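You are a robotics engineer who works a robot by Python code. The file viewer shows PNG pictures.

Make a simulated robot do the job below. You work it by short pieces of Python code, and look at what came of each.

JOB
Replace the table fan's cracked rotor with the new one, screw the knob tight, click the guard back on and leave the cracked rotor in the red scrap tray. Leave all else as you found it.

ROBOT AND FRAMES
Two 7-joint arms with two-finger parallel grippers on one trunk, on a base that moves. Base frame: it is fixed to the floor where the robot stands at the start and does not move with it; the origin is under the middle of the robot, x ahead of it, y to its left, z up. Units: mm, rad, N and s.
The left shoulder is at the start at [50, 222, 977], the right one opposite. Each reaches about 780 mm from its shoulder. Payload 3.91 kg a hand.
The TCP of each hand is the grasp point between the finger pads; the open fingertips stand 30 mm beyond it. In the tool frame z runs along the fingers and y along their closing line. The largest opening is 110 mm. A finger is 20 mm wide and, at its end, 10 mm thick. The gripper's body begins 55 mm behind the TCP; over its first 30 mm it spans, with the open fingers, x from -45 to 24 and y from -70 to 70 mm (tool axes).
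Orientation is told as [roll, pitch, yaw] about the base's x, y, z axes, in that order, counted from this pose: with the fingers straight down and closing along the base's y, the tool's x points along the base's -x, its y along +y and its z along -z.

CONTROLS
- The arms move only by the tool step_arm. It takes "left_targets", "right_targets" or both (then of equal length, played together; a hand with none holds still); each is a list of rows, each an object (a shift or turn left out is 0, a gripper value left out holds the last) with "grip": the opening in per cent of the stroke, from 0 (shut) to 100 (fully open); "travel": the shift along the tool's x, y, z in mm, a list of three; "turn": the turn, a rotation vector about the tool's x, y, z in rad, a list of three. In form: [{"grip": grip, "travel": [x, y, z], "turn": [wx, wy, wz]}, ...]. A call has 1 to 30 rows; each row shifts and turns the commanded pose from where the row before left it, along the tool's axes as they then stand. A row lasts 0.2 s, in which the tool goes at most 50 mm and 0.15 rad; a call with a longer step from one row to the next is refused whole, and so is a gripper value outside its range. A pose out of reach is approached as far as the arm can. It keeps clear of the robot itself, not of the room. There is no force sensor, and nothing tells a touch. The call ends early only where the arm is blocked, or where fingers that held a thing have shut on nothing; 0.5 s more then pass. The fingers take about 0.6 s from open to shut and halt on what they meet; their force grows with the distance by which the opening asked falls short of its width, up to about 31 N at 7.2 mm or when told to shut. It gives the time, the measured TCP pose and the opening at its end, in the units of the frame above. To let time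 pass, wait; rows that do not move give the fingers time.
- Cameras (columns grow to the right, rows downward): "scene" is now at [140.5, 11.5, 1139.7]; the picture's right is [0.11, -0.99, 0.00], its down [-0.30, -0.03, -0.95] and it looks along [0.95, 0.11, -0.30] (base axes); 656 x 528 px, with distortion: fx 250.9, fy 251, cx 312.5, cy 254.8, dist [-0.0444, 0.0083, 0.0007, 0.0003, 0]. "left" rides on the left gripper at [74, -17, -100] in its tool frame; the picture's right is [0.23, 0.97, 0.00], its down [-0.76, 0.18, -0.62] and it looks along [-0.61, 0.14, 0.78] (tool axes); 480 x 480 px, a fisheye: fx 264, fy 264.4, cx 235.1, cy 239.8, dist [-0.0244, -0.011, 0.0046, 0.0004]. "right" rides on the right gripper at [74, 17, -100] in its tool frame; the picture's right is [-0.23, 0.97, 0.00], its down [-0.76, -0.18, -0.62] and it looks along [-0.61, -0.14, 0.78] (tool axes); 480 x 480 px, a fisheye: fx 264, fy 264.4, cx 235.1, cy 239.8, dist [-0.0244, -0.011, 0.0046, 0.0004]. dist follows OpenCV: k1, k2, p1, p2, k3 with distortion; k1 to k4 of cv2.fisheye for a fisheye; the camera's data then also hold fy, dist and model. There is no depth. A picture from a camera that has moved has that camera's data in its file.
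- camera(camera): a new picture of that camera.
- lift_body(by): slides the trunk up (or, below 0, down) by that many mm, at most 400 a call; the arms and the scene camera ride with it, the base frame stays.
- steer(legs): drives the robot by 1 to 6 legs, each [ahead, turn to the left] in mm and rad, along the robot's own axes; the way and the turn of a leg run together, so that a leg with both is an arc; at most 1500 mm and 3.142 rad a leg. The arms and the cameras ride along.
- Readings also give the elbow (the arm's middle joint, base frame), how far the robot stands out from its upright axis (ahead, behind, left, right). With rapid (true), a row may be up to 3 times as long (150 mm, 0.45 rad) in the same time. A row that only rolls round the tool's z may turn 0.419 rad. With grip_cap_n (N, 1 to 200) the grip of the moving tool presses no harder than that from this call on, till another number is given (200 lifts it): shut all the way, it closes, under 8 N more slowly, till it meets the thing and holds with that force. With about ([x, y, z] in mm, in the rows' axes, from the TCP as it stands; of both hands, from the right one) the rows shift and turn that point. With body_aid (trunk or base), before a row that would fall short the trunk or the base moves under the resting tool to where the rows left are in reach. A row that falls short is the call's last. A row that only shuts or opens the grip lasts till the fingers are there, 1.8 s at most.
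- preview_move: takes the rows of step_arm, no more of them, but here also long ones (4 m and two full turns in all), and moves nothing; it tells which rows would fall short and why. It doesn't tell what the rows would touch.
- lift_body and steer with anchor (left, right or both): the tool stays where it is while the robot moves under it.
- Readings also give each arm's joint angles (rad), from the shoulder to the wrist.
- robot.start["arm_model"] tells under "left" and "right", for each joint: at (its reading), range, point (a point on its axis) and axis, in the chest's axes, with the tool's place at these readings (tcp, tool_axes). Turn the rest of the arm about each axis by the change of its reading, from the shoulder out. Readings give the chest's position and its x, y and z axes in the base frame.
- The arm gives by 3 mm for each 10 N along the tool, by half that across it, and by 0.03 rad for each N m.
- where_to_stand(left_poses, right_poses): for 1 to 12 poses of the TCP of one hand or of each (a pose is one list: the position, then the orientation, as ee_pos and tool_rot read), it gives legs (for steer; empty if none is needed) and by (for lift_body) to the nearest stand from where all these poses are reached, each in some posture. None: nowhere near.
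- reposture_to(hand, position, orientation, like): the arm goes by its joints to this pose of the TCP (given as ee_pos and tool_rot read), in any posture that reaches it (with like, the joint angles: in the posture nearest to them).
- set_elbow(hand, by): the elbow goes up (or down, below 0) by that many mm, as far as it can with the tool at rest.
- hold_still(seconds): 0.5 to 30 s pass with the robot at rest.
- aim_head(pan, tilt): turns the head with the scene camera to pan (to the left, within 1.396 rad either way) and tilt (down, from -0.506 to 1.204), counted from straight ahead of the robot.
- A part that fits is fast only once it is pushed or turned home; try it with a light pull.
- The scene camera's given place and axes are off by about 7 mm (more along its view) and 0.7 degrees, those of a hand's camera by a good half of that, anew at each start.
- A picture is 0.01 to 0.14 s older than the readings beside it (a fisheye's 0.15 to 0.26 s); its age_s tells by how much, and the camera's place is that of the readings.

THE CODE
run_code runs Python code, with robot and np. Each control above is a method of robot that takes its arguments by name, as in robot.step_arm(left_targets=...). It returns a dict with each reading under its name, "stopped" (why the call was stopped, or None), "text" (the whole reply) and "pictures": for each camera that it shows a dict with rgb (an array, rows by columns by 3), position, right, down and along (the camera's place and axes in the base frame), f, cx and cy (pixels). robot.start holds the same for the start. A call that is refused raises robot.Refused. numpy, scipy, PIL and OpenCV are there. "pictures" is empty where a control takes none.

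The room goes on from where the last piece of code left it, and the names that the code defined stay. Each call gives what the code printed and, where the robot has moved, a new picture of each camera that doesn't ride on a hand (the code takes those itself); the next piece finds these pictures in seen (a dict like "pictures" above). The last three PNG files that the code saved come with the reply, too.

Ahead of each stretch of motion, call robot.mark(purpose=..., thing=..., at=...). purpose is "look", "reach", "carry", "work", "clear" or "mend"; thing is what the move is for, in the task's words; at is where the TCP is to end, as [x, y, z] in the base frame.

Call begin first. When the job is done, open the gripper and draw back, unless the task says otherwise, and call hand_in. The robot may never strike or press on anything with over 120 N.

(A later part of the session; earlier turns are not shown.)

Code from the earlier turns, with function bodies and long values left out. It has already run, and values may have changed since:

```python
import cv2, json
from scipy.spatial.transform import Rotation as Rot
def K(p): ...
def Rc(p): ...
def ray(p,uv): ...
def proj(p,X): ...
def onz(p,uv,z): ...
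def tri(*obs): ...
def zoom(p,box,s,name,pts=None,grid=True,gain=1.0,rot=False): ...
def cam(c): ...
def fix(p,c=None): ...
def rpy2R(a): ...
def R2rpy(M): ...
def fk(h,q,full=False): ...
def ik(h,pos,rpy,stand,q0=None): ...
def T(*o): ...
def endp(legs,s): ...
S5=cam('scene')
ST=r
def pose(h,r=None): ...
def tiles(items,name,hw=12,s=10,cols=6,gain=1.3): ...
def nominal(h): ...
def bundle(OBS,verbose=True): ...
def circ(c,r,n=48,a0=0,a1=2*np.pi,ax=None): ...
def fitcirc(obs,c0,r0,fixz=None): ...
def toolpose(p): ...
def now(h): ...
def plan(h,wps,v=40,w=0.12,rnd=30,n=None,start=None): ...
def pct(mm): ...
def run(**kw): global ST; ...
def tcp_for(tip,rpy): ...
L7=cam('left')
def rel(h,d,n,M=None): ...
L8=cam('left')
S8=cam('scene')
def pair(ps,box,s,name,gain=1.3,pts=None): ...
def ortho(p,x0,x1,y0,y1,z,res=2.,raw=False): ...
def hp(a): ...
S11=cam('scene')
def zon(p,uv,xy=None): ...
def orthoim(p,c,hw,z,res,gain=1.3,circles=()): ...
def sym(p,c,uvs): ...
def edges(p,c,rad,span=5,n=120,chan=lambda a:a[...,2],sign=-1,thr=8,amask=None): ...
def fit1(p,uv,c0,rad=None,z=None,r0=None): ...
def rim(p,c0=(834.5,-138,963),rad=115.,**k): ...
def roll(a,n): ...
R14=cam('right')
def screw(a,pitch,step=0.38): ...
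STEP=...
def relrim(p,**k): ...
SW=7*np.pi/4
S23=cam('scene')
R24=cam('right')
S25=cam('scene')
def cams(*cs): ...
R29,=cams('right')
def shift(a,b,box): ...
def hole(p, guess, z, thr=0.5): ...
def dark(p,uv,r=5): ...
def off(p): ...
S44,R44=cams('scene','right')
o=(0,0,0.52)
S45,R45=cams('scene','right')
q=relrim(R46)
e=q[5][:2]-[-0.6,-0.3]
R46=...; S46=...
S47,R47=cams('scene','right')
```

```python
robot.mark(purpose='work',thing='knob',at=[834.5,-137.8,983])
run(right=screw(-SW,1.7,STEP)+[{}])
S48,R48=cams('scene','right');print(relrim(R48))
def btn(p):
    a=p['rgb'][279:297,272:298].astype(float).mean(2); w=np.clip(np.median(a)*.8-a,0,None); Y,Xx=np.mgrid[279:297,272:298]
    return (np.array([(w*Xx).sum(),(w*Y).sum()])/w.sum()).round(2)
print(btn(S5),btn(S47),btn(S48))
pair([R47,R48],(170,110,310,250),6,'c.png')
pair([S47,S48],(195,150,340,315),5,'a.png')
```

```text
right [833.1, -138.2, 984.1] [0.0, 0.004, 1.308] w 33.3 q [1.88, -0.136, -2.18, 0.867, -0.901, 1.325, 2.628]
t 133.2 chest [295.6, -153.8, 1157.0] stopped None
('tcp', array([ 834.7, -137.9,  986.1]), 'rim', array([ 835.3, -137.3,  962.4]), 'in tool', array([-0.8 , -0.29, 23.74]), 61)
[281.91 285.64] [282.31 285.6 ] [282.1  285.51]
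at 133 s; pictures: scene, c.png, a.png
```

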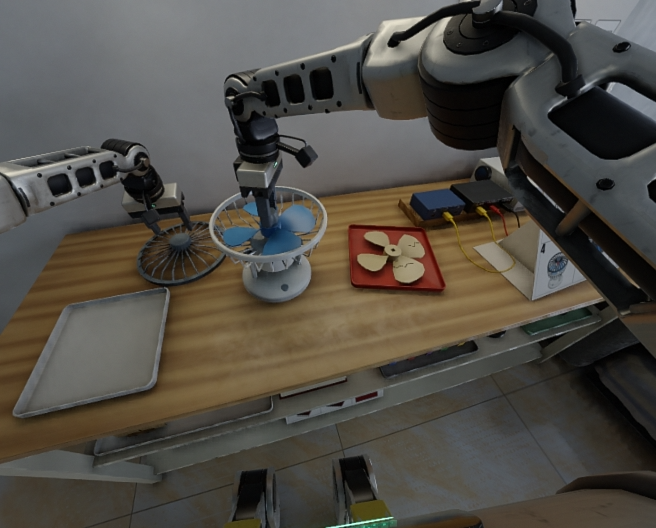

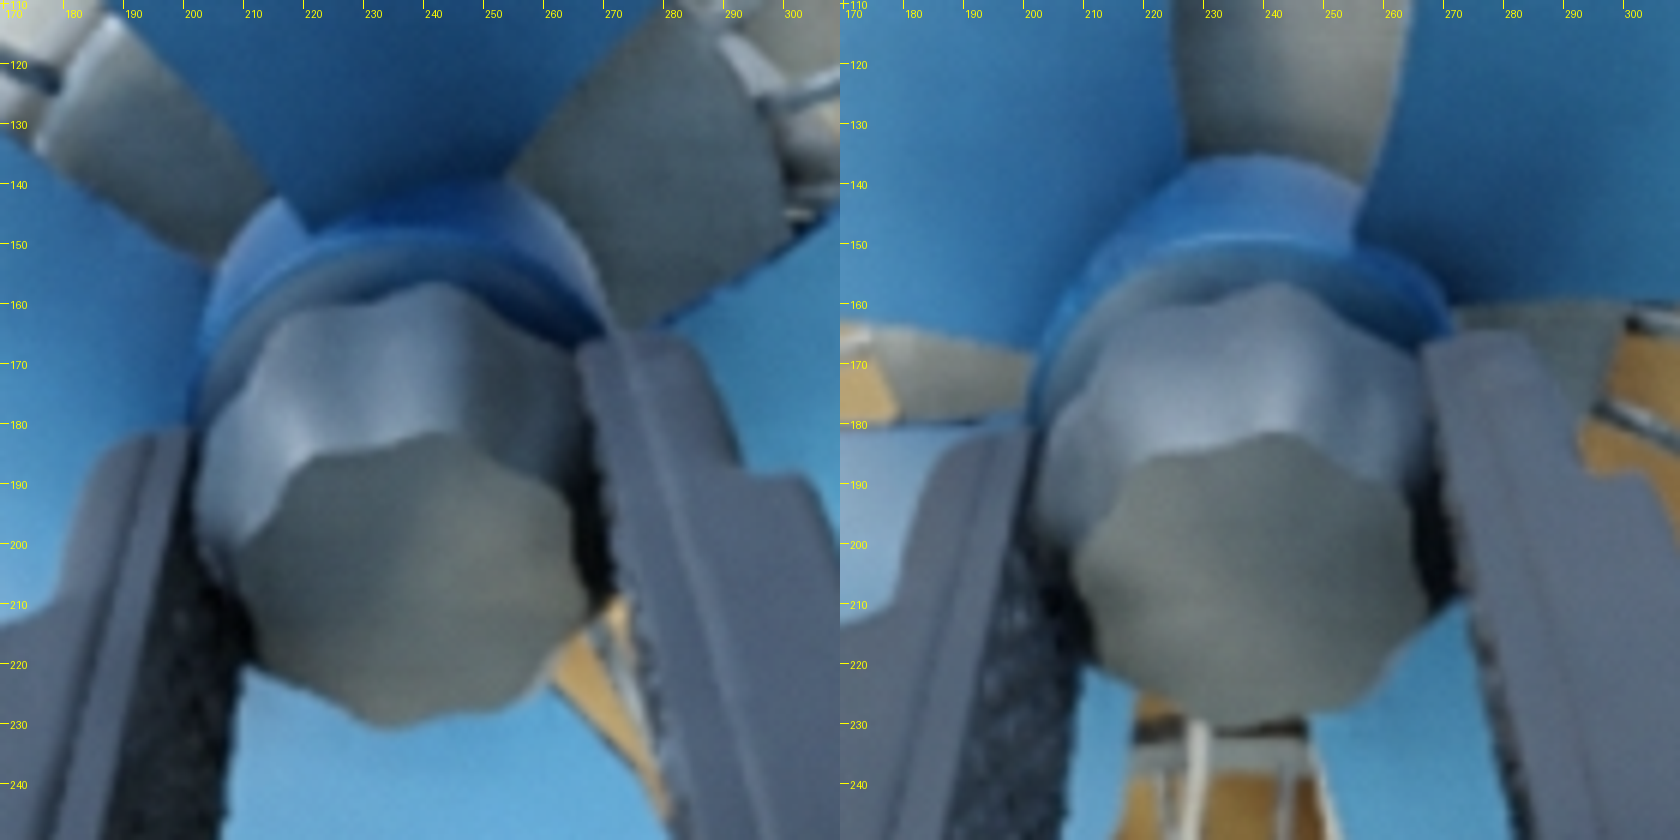

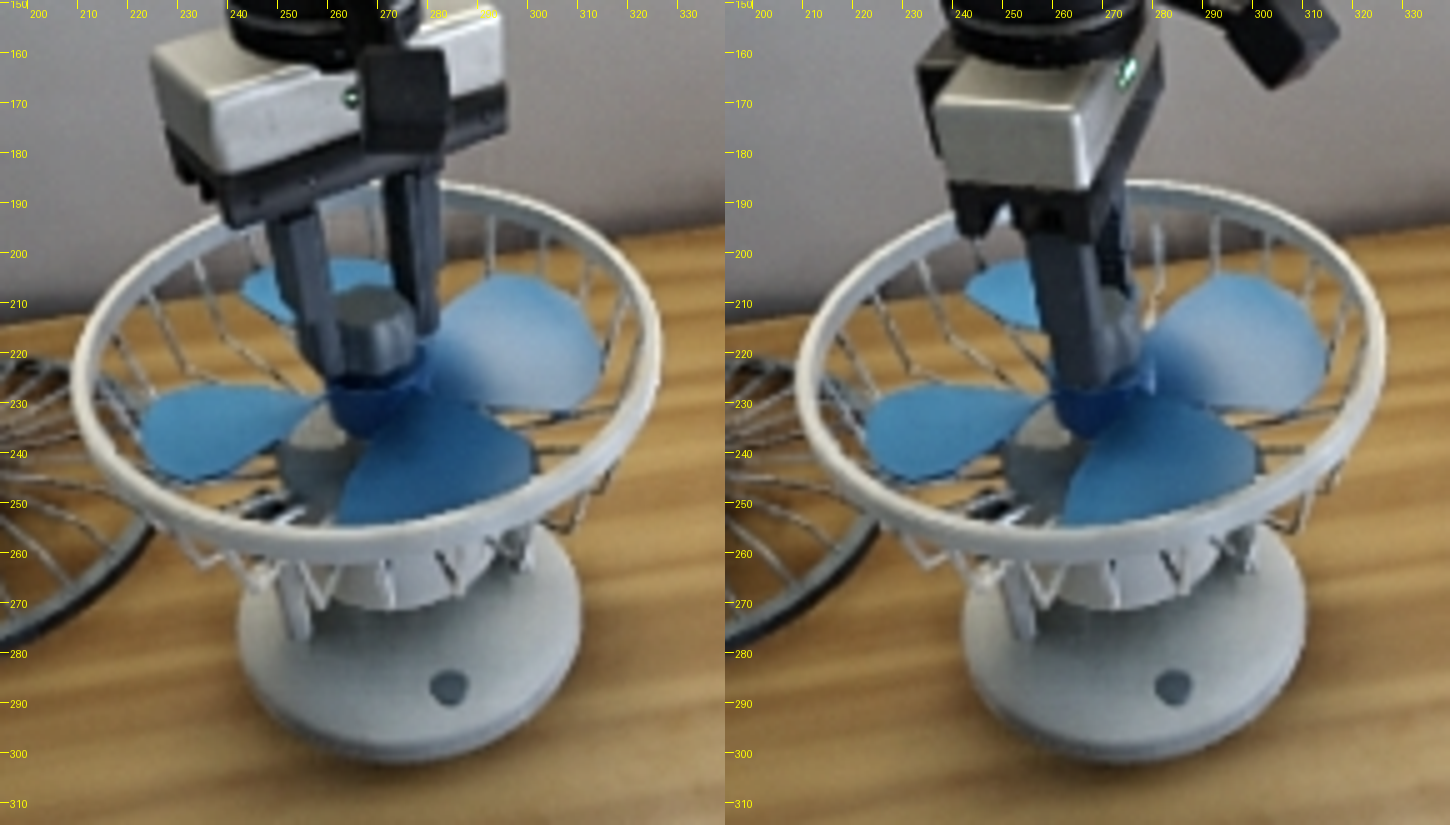

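```python
def back(rise):
    run(right=[{'grip':pct(48)}]+screw(SW,rise*2*np.pi/SW,STEP)+[{},{'grip':0}])
    p,=cams('right'); q=relrim(p); print(q); return p,q[5][2]
R49,z=back(2.4)
if 31<ST['right_grip_width']<36:
    run(right=screw(-SW,1.3,STEP))
    S50,R50=cams('scene','right');q=relrim(R50);print(q,btn(S50))
    if 0.8<z-q[5][2]<1.35 and abs(btn(S50)[0]-282.1)<1:
        R51,z=back(float(np.clip(23.5-q[5][2],-1,1)))
        if 31<ST['right_grip_width']<36:
            run(right=screw(-SW,1.3,STEP))
S52,R52=cams('scene','right');print(relrim(R52),btn(S52))
pair([R49,R52],(170,110,310,250),6,'c.png')
pair([S48,S52],(195,150,340,315),5,'a.png')
```

```text
right [833.4, -138.2, 984.5] [0.004, -0.001, 0.523] w 33.3 q [1.684, -0.049, -1.73, 0.88, -1.375, 1.515, -2.775]
t 137.9 chest [296.8, -153.0, 1156.4] stopped None
('tcp', array([ 832.7, -138.1,  986.9]), 'rim', array([ 833.8, -137.7,  962.4]), 'in tool', array([-1.1 , -0.19, 24.48]), 62)
right [832.7, -139.5, 984.7] [0.002, 0.0, 1.307] w 33.3 q [1.873, -0.126, -2.162, 0.876, -0.92, 1.325, 2.637]
t 141.5 chest [296.8, -153.0, 1156.0] stopped None
('tcp', array([ 833.7, -138.2,  985.8]), 'rim', array([ 834. , -137.2,  962.4]), 'in tool', array([-1.07, -0.06, 23.47]), 61) [281.63 285.19]
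right [833.0, -138.7, 983.0] [-0.003, 0.0, 0.522] w 33.3 q [1.698, -0.056, -1.765, 0.876, -1.346, 1.501, -2.777]
t 146.5 chest [296.9, -155.6, 1157.1] stopped None
('tcp', array([ 834.3, -137.9,  986. ]), 'rim', array([ 835.1, -137.9,  963.2]), 'in tool', array([-0.64, -0.34, 22.82]), 62)
right [834.3, -138.2, 982.3] [-0.001, 0.0, 1.304] w 33.3 q [1.864, -0.122, -2.149, 0.878, -0.941, 1.325, 2.646]
t 150.1 chest [295.7, -154.1, 1155.7] stopped None
('tcp', array([ 834.3, -137.2,  984.6]), 'rim', array([ 834.8, -136.4,  962.9]), 'in tool', array([-0.81, -0.18, 21.77]), 61) [281.68 285.18]
at 150 s; pictures: scene, c.png, a.png
```

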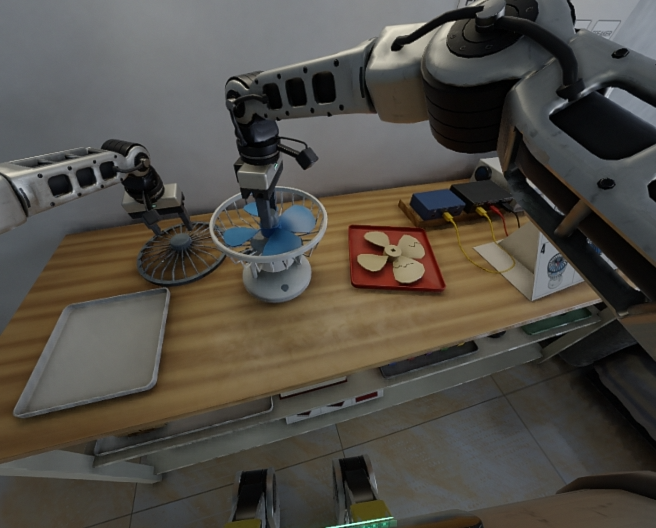

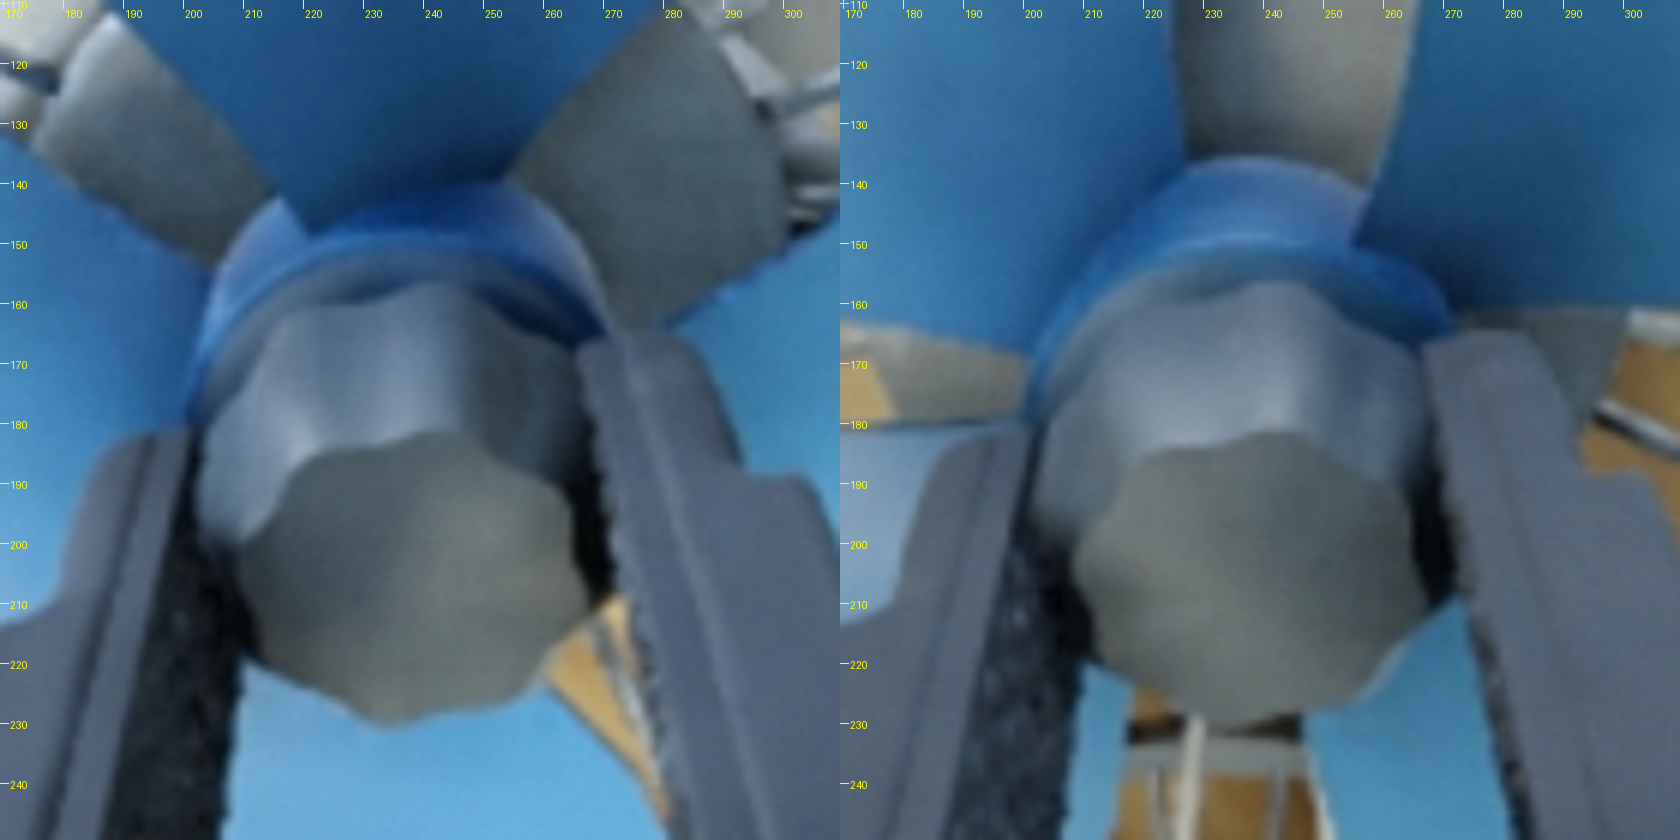

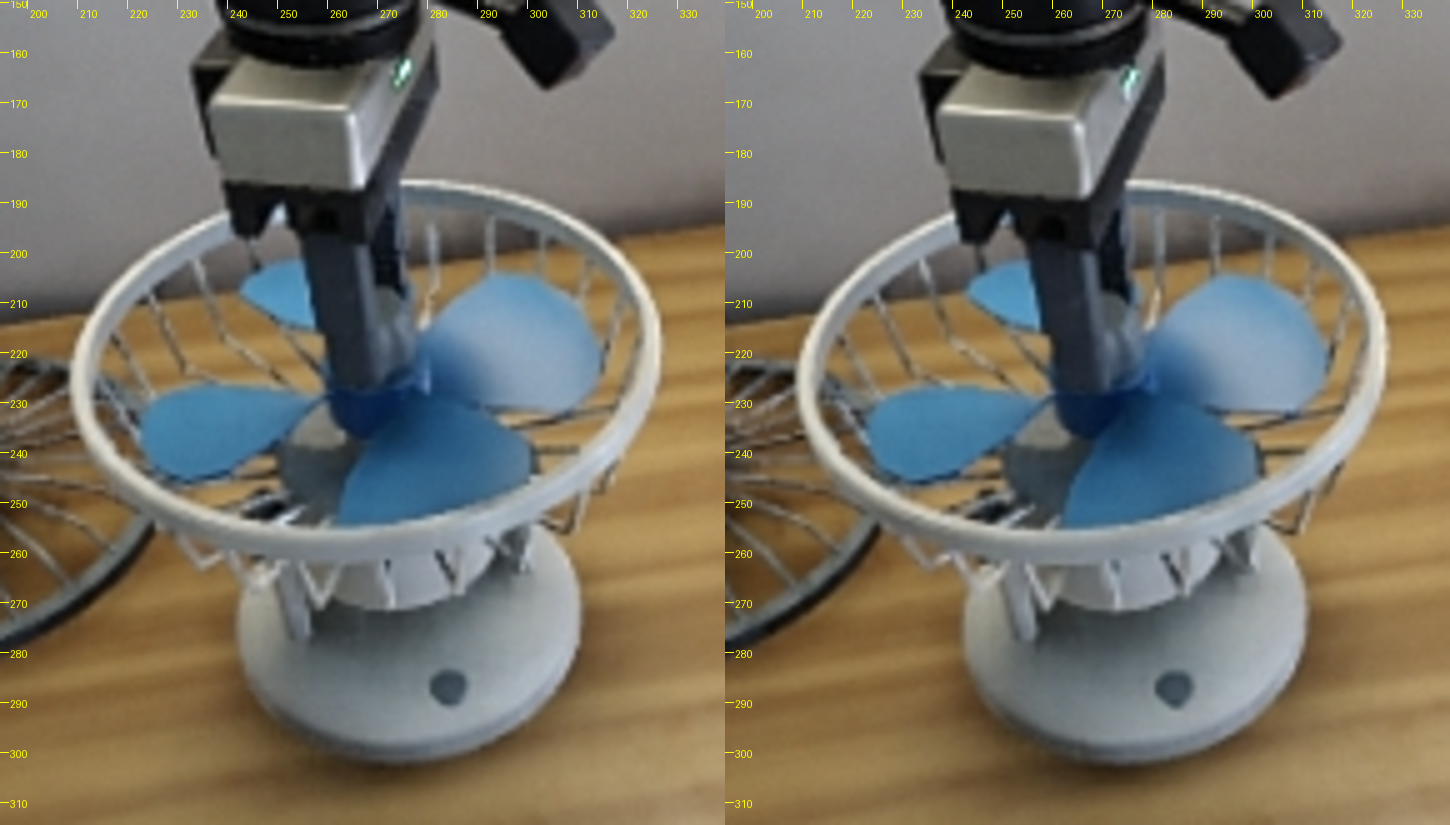

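```python
R53,z=back(0.4)
if 31<ST['right_grip_width']<36:
    run(right=screw(-SW,1.3,STEP))
S54,R54=cams('scene','right');print(relrim(R54),btn(S54))
pair([R14,R53,R54],(180,130,300,245),5,'c.png')
pair([S52,S54],(195,150,340,315),5,'a.png')
```

```text
right [833.8, -139.0, 982.2] [0.002, 0.001, 0.522] w 33.3 q [1.693, -0.056, -1.759, 0.869, -1.349, 1.501, -2.78]
t 155.0 chest [295.9, -154.1, 1155.4] stopped None
('tcp', array([ 834.9, -137.3,  985.1]), 'rim', array([ 835. , -137.4,  963.4]), 'in tool', array([ 0.03, -0.13, 21.74]), 61)
right [834.1, -138.3, 980.9] [0.001, -0.002, 1.306] w 33.3 q [1.854, -0.12, -2.131, 0.871, -0.956, 1.333, 2.644]
t 158.6 chest [296.0, -154.0, 1155.8] stopped None
('tcp', array([ 834.4, -137.7,  983.5]), 'rim', array([ 834.6, -137.6,  962.8]), 'in tool', array([-0.07, -0.18, 20.7 ]), 61) [281.63 285.22]
at 159 s; pictures: scene, c.png, a.png
```

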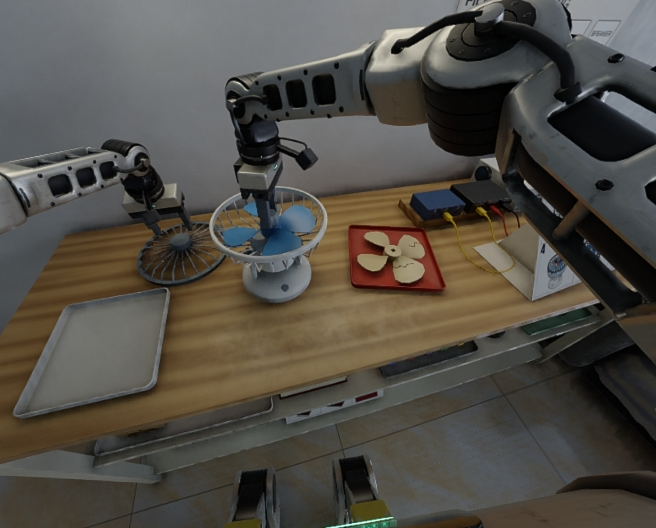

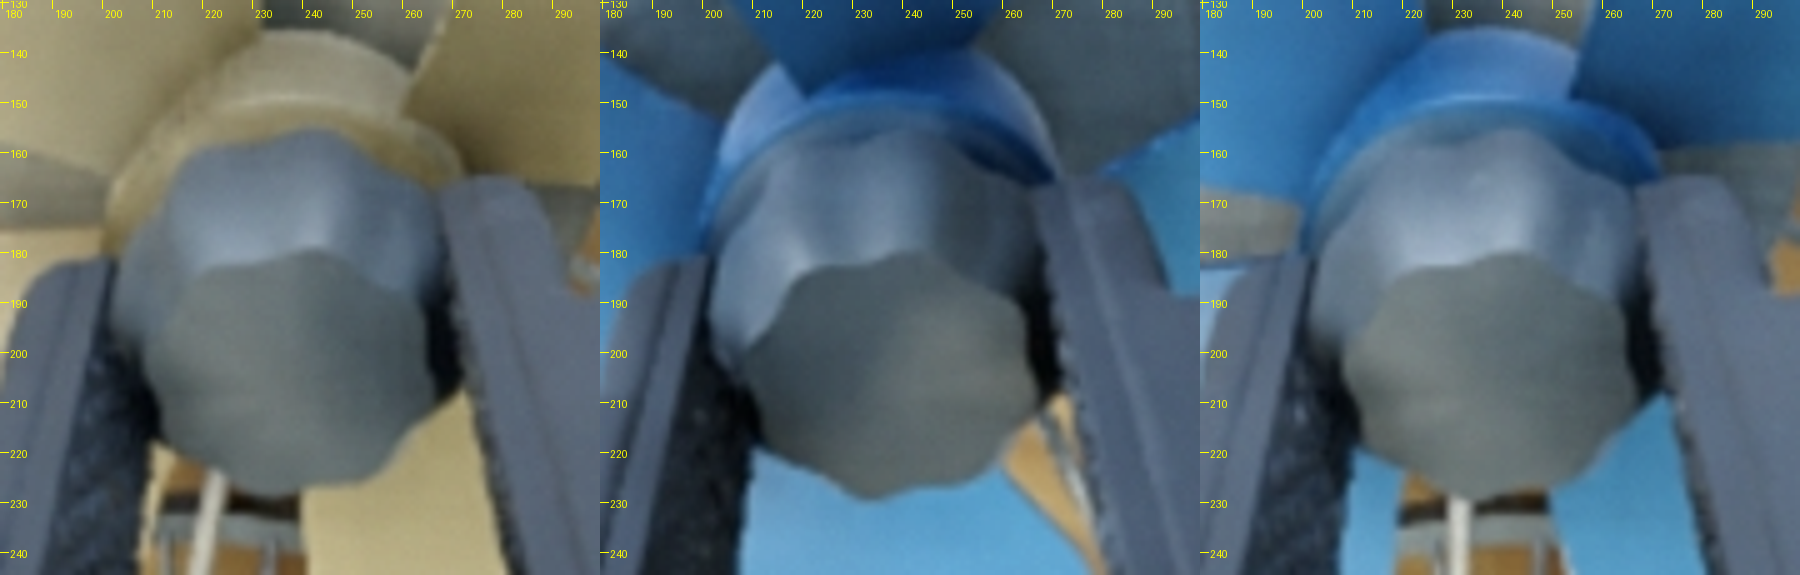

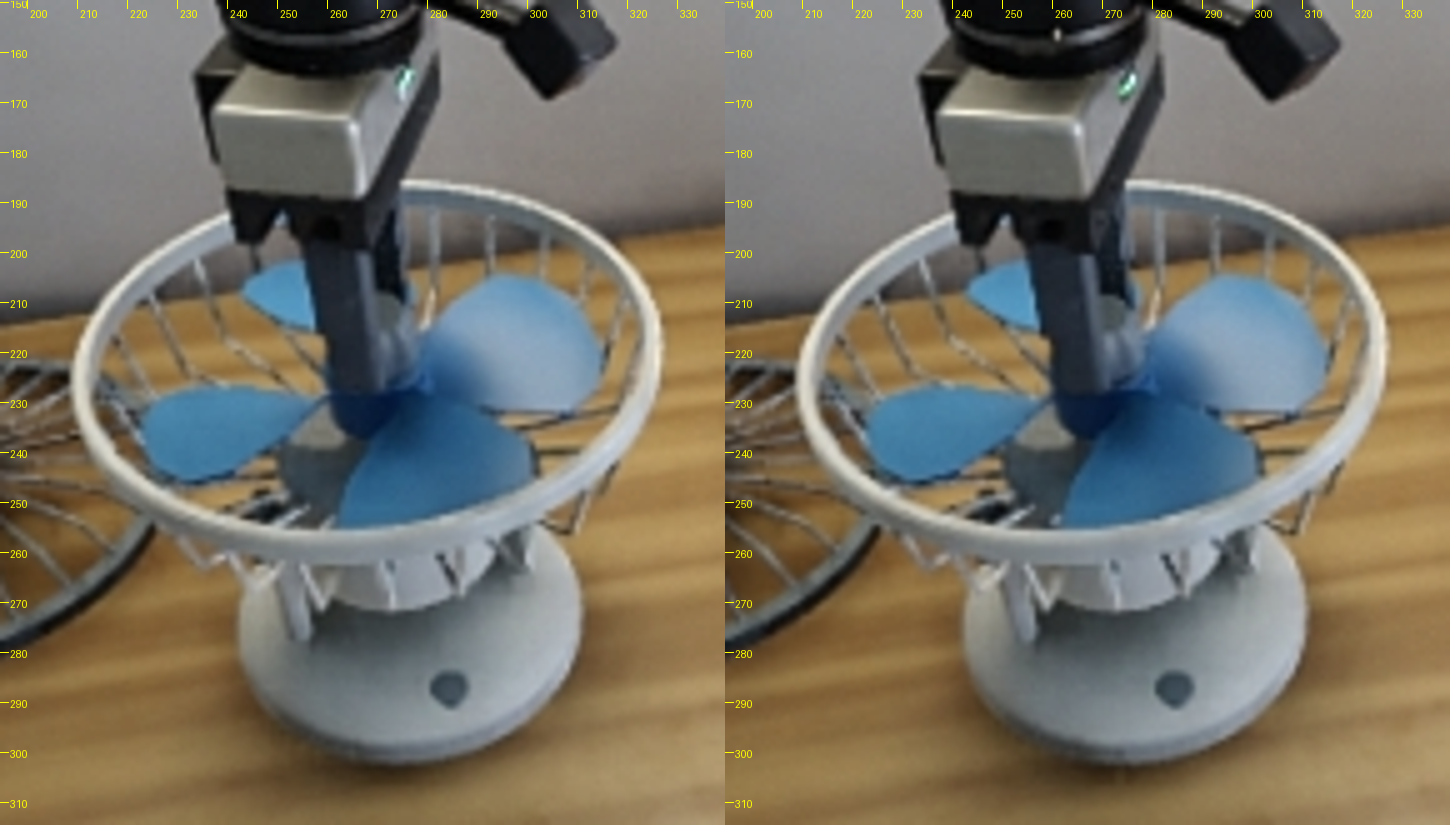

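```python
def btn(p,c=(284.2,287.3)):
    g=cv2.GaussianBlur(p['rgb'].astype(np.float32).mean(2),(0,0),2.0)-cv2.GaussianBlur(p['rgb'].astype(np.float32).mean(2),(0,0),4.0)
    w=g[282:294,266:296]; y,x=np.unravel_index(np.argmin(w),w.shape); y+=282;x+=266
    f=lambda a,b,c:.5*(a-c)/(a-2*b+c)
    return np.round([x+f(*g[y,x-1:x+2]),y+f(*g[y-1:y+2,x])],2)
def rotang(p):
    o=ortho(p,834.5-100,834.5+100,-239,-39,938,1.).astype(float); m=(o[...,2]-o[...,0]>45)
    Y,Xx=np.nonzero(m[60:150,:65]); return round(float(np.degrees(np.arctan2(100-Xx.mean(),40-Y.mean()))),1)
R55,z=back(0.3)
S55=cam('scene');b0=btn(S55);a0=rotang(S55);y0=ST['right_tool_rot'][2];print(btn(S5),b0,a0)
tot=0;LOG=[]
for i in range(24):
    ST=robot.step_arm(right_targets=[{'turn':[0,0,0.22],'travel':[0,0,0.044]}]); tot+=0.22
    s=cam('scene'); lag=(ST['right_tool_rot'][2]-(y0-tot)+np.pi)%(2*np.pi)-np.pi
    print(round(tot,2),'lag',round(lag,3),'w',ST['right_grip_width'],btn(s)-b0,round(rotang(s)-a0,1),ST['stopped'])
    if abs(btn(s)[0]-b0[0])>0.9 or abs(rotang(s)-a0)>3.5 or ST['right_grip_width']>34.1 or lag>0.04 or ST['stopped']: break
S56,R56=cams('scene','right');print(relrim(R56),btn(S56))
pair([R55,R56],(180,130,300,245),6,'c.png')
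pair([S55,S56],(195,150,340,315),5,'a.png')
```

```text
right [833.8, -138.8, 980.5] [0.001, -0.001, 0.522] w 33.3 q [1.684, -0.051, -1.745, 0.881, -1.368, 1.501, -2.773]
t 163.6 chest [295.9, -154.0, 1155.7] stopped None
('tcp', array([ 833.8, -137.7,  982.3]), 'rim', array([ 834.5, -137.4,  962.1]), 'in tool', array([-0.66, -0.18, 20.17]), 61)
[284.18 287.42] [284.41 287.24] 110.4
0.22 lag 0.0 w 33.3 [ 0.   -0.02] 0.0 None
0.44 lag 0.0 w 33.3 [0. 0.] 0.0 None
0.66 lag 0.001 w 33.3 [0. 0.] 0.0 None
0.88 lag -0.002 w 33.3 [-0.02  0.01] -0.1 None
1.1 lag -0.002 w 33.3 [0.01 0.03] 0.0 None
1.32 lag -0.001 w 33.3 [ 0.12 -0.05] 0.0 None
1.54 lag -0.001 w 33.3 [ 0.08 -0.01] -0.1 None
1.76 lag -0.001 w 33.3 [ 0.03 -0.07] 0.0 None
1.98 lag 0.0 w 33.3 [ 0.06 -0.03] 0.0 None
2.2 lag 0.001 w 33.3 [ 0.04 -0.05] -0.1 None
2.42 lag -0.003 w 33.3 [-0.03 -0.04] 0.0 None
2.64 lag -0.002 w 33.3 [ 0.07 -0.01] 0.0 None
2.86 lag 0.004 w 33.3 [ 0.   -0.04] -0.1 None
3.08 lag 0.006 w 33.3 [-0.01  0.17] -0.1 None
3.3 lag 0.011 w 33.3 [-3.25  0.77] -5.6 None
('tcp', array([ 834.1, -137.8,  982. ]), 'rim', array([ 833.5, -137.8,  962.4]), 'in tool', array([-0.59, -0.2 , 19.6 ]), 58) [281.18 288.  ]
at 173 s; pictures: scene, c.png, a.png
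```

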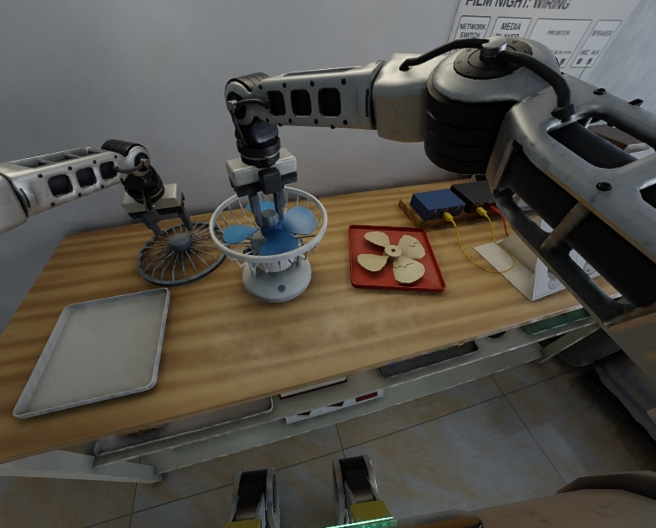

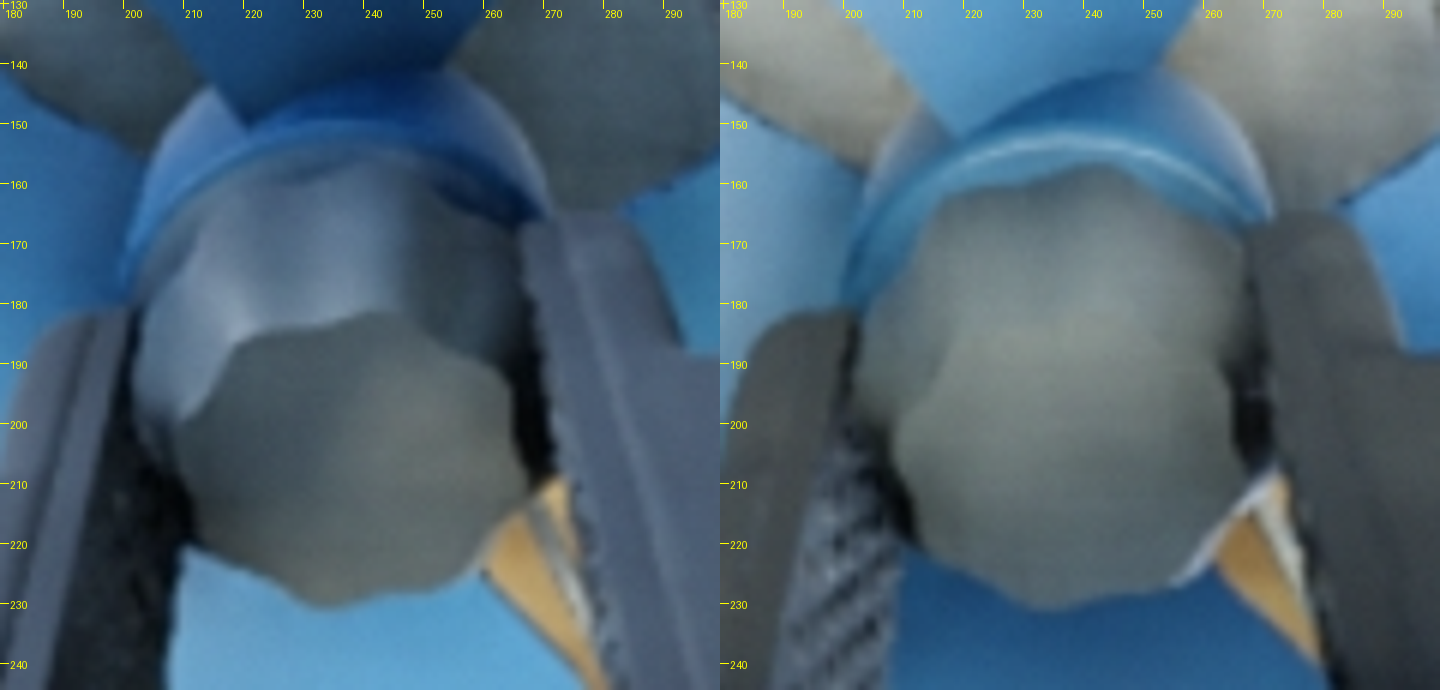

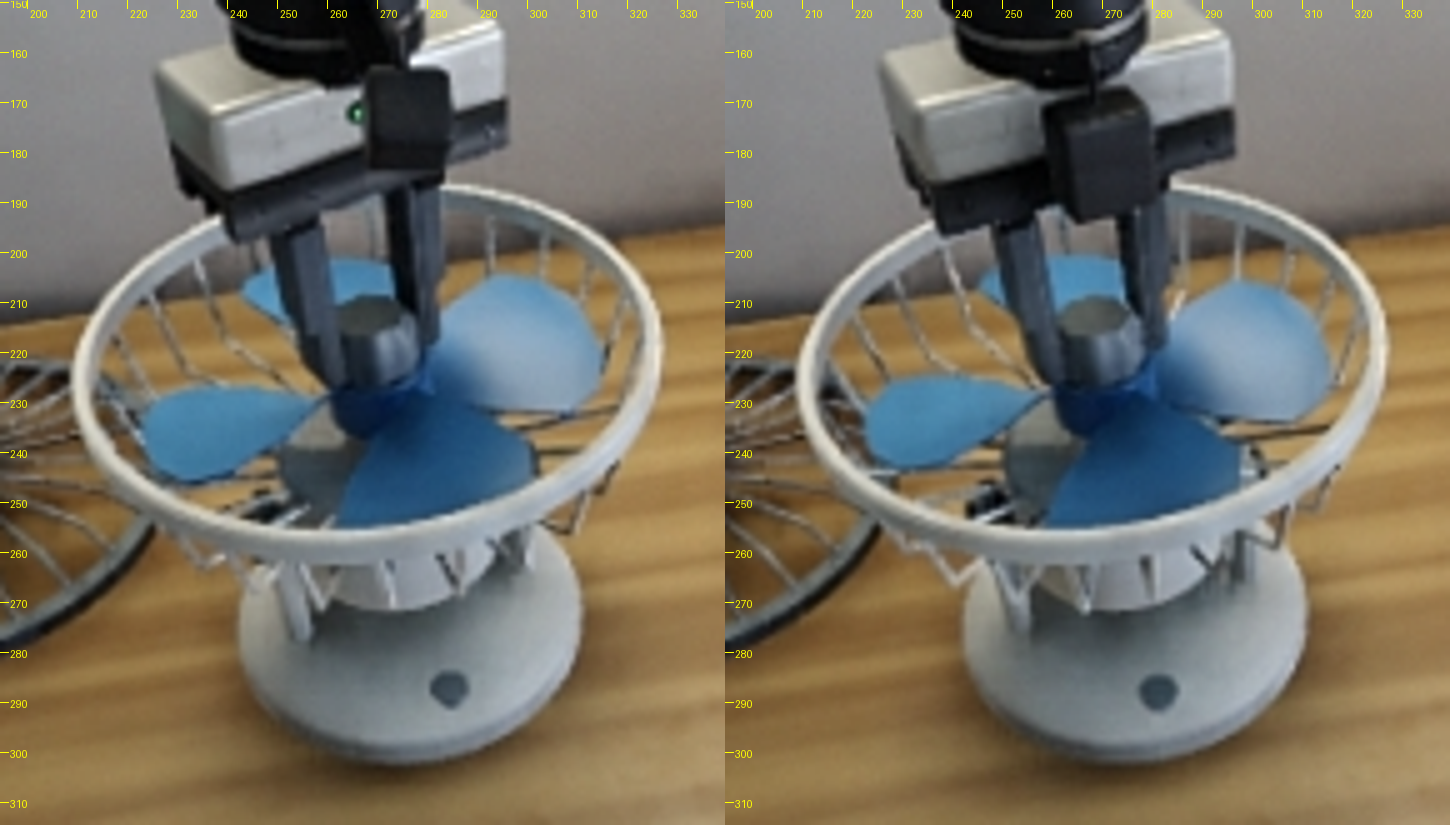

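```python
def gring(p,c0):
    return rim(p,c0=c0,rad=120.3,chan=lambda a:200*(a[...,2]-a[...,0])/(a[...,2]+a[...,0]+20),thr=5)
t7,M7=toolpose(L7); g7=gring(L7,(834.5,-139,964.5)); ref=(g7[0]-t7)@M7; print(g7,ref,R2rpy(M7))
L57=cam('left'); g=gring(L57,(950,112,789));print(g,toolpose(L57)[0])
Mg=rpy2R((-0.002,-0.243,0.103)); G2=g[0]-Mg@ref;print(G2)
if np.linalg.norm(G2-[943,111.3,842.7])<5:
    robot.mark(purpose='clear',thing='knob',at=[620,-410,1130])
    run(right=[{'grip':pct(60)}])
    tr=now('right')[0]
    rr_=plan('right',[((tr[0],tr[1],1040),(0,0,-2.6)),((727,-275,1095),(0,0,-1.4)),((620,-410,1130),(0,0,-0.2))],v=30,w=0.14,rnd=20); rr_[6]['grip']=100
    rl=plan('left',[(G2,Mg)],n=len(rr_))
    robot.mark(purpose='reach',thing='guard',at=list(G2))
    run(left=rl+[{}],right=rr_+[{}])
S58,L58,R58=cams('scene','left','right'); t,M=toolpose(L58); g=gring(L58,(950,112,789));print(g,(g[0]-t)@M)
pair([L7,L58],(150,130,330,290),4.5,'b.png',gain=1.5)
pair([S11,S58],(195,170,340,315),5,'a.png')
pair([S11,S58],(245,195,295,245),15,'c.png')
```

```text
(array([ 834.974, -138.597,  964.787]), np.float64(0.11416717355432127), 62) [ 5.998  0.595 52.759] [-0.004 -0.247  0.105]
(array([951.015, 113.483, 789.863]), np.float64(0.13453451925472848), 90) [945.394 113.94  884.445]
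[944.229 112.29  842.516]
right [833.6, -138.6, 980.2] [0.001, 0.0, -2.779] w 59.5 q [1.768, -0.079, -1.937, 0.874, -1.171, 1.415, 0.501]
t 174.6 chest [297.5, -154.8, 1156.8] stopped None
left [943.0, 111.7, 842.7] [-0.001, -0.241, 0.103] w 67.5 q [1.414, 0.436, -1.789, 0.71, -1.552, 1.059, -2.702]
right [617.2, -411.0, 1129.9] [0.003, -0.006, -0.2] w 110.3 q [2.086, 1.117, -1.548, 2.117, -1.117, 1.852, -1.897]
t 179.3 chest [297.5, -155.5, 1154.7] stopped None
(array([949.99 , 114.104, 789.864]), np.float64(0.10815385185681947), 83) [ 6.016  1.652 52.75 ]
at 179 s; pictures: scene, b.png, a.png, c.png
```

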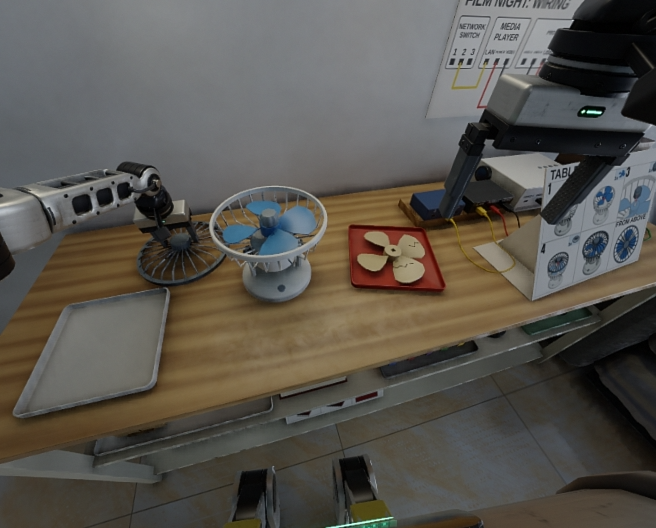

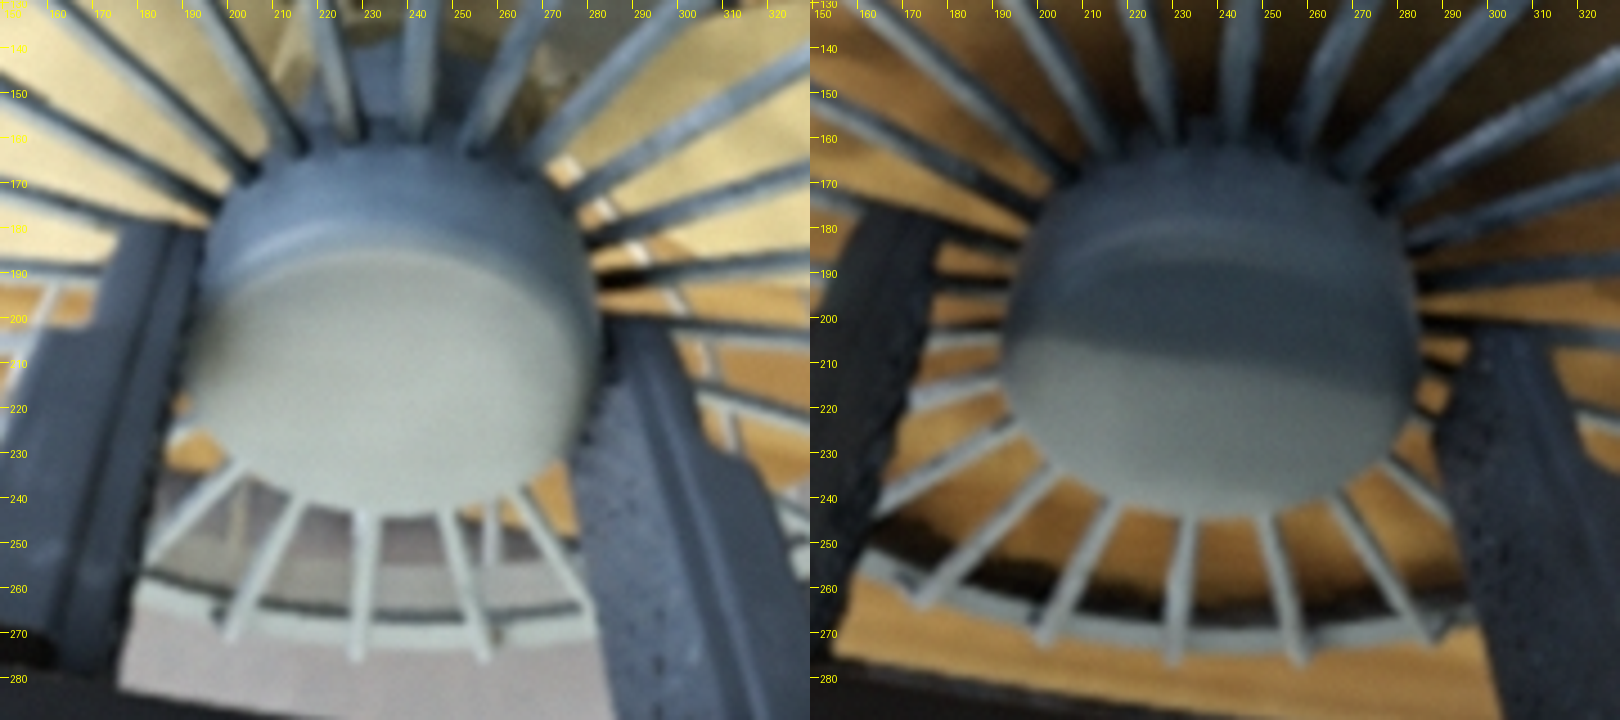

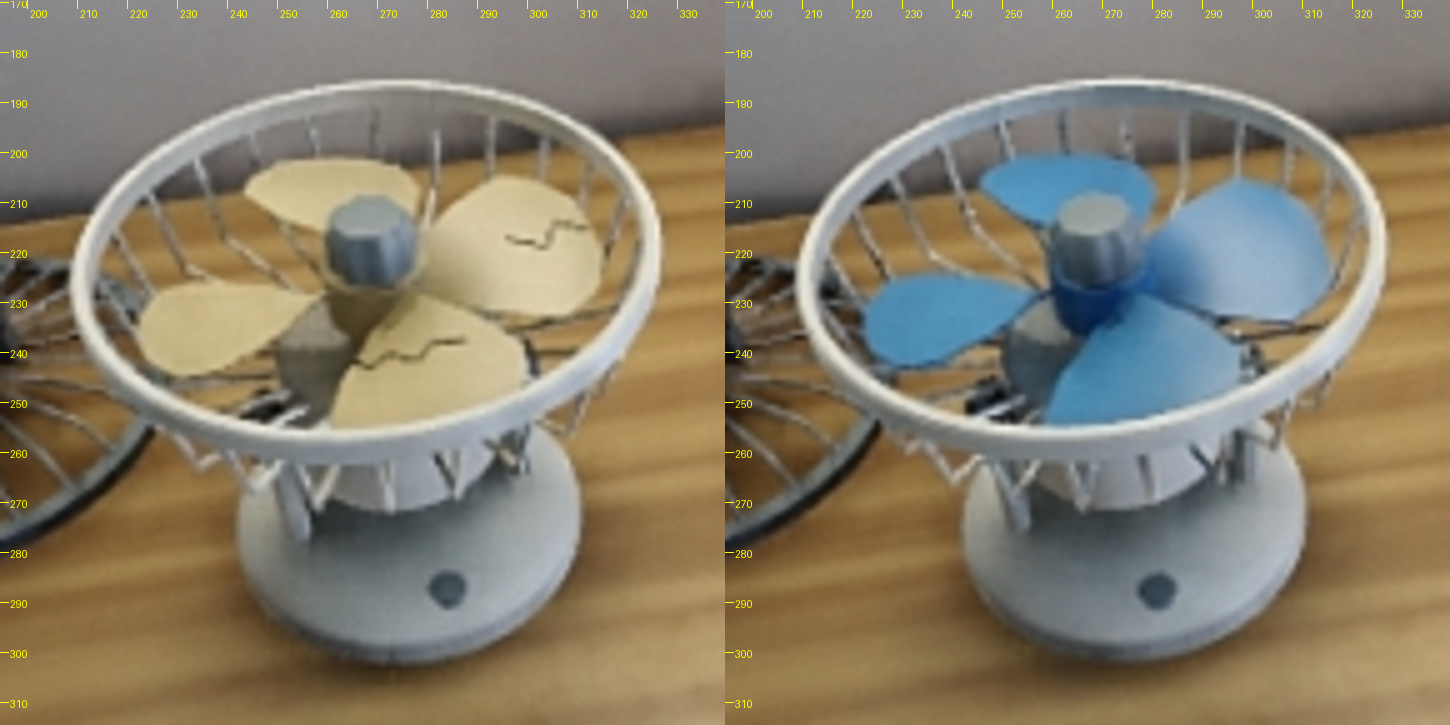

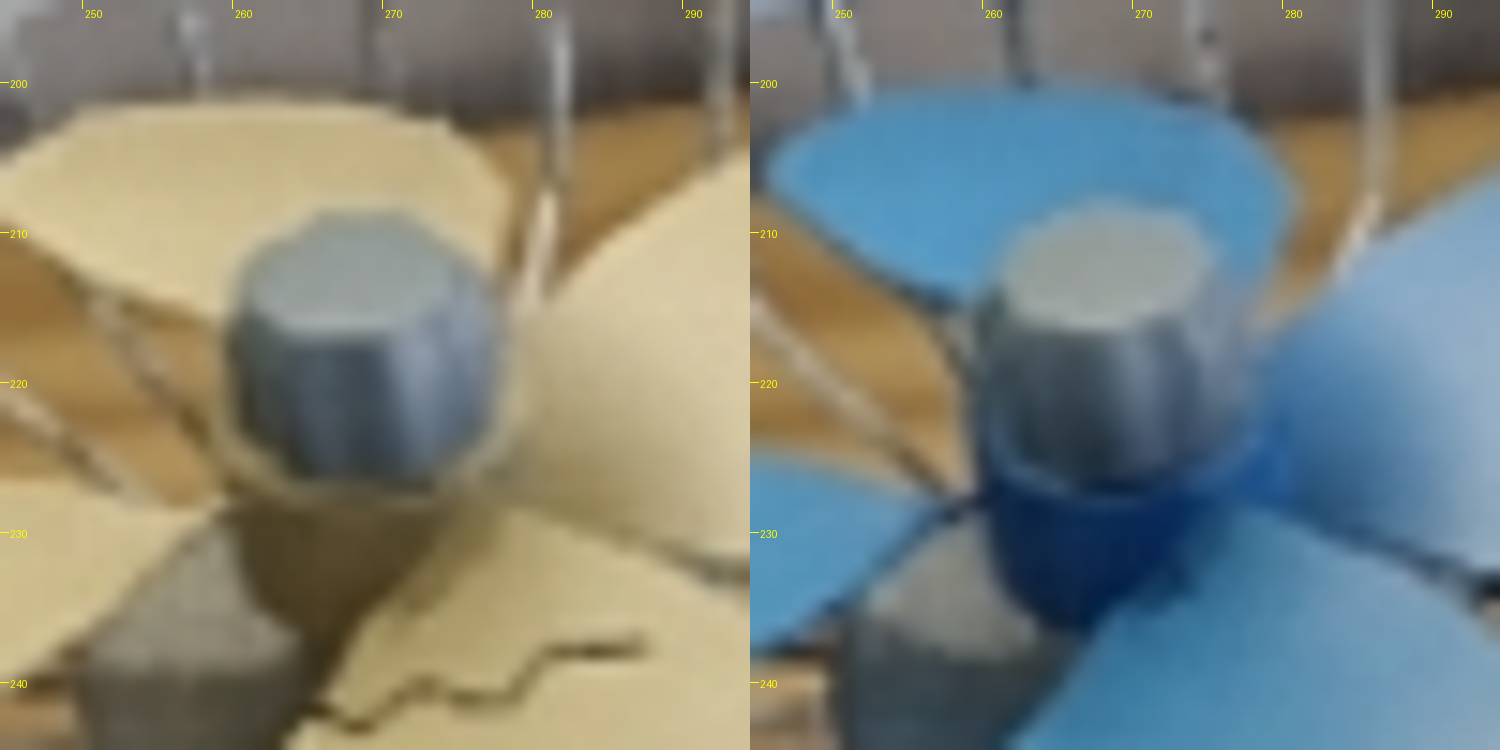

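```python
run(left=[{'travel':[0,0.6,0],'grip':0},{},{},{}])
S59,L59=cams('scene','left'); t,M=toolpose(L59); g=gring(L59,(950,113,789.8)); ref2=(g[0]-t)@M; print(g,ref2,R2rpy(M))
Mf=Rot.from_euler('z',-0.12).as_matrix()@M
GF=np.array([834.6,-138.6,964.8])-Mf@ref2;print(GF)
if 47<ST['left_grip_width']<52:
    robot.mark(purpose='carry',thing='guard',at=list(GF))
    run(left=plan('left',[((t[0],t[1],1080),M),((GF[0]+1,GF[1],1080),Mf),(GF+[1,0,18],Mf)],v=36,rnd=25)+[{},{}])
S60,L60,R60=cams('scene','left','right'); t,M=toolpose(L60); g60=gring(L60,t+M@ref2); print(t,R2rpy(M),g60,(g60[0]-t)@M)
pair([S8,S60],(195,150,340,315),5,'a.png')
pair([L8,L60],(50,0,430,290),2.4,'b.png')
zoom(R60,(300,100,480,290),5,'c.png',gain=1.3)
```

```text
left [943.8, 113.0, 842.0] [0.001, -0.239, 0.112] w 49.3 q [1.412, 0.436, -1.789, 0.709, -1.553, 1.058, -2.693]
t 180.4 chest [297.4, -155.6, 1154.7] stopped None
(array([950.196, 112.599, 789.805]), np.float64(0.13403498801260127), 88) [ 6.181  0.662 52.696] [ 0.001 -0.242  0.11 ]
[ 827.979 -139.268 1017.442]
left [828.3, -138.2, 1036.5] [0.004, -0.241, -0.015] w 49.3 q [1.834, 0.237, -1.745, 1.356, -1.517, 1.415, -2.021]
t 184.5 chest [297.7, -155.4, 1154.6] stopped None
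[ 828.59  -139.834 1034.551] [ 0.004 -0.241 -0.015] (array([ 835.631, -138.697,  982.141]), np.float64(0.182884614333787), 59) [ 5.709  1.044 52.573]
at 185 s; pictures: scene, a.png, b.png, c.png
```

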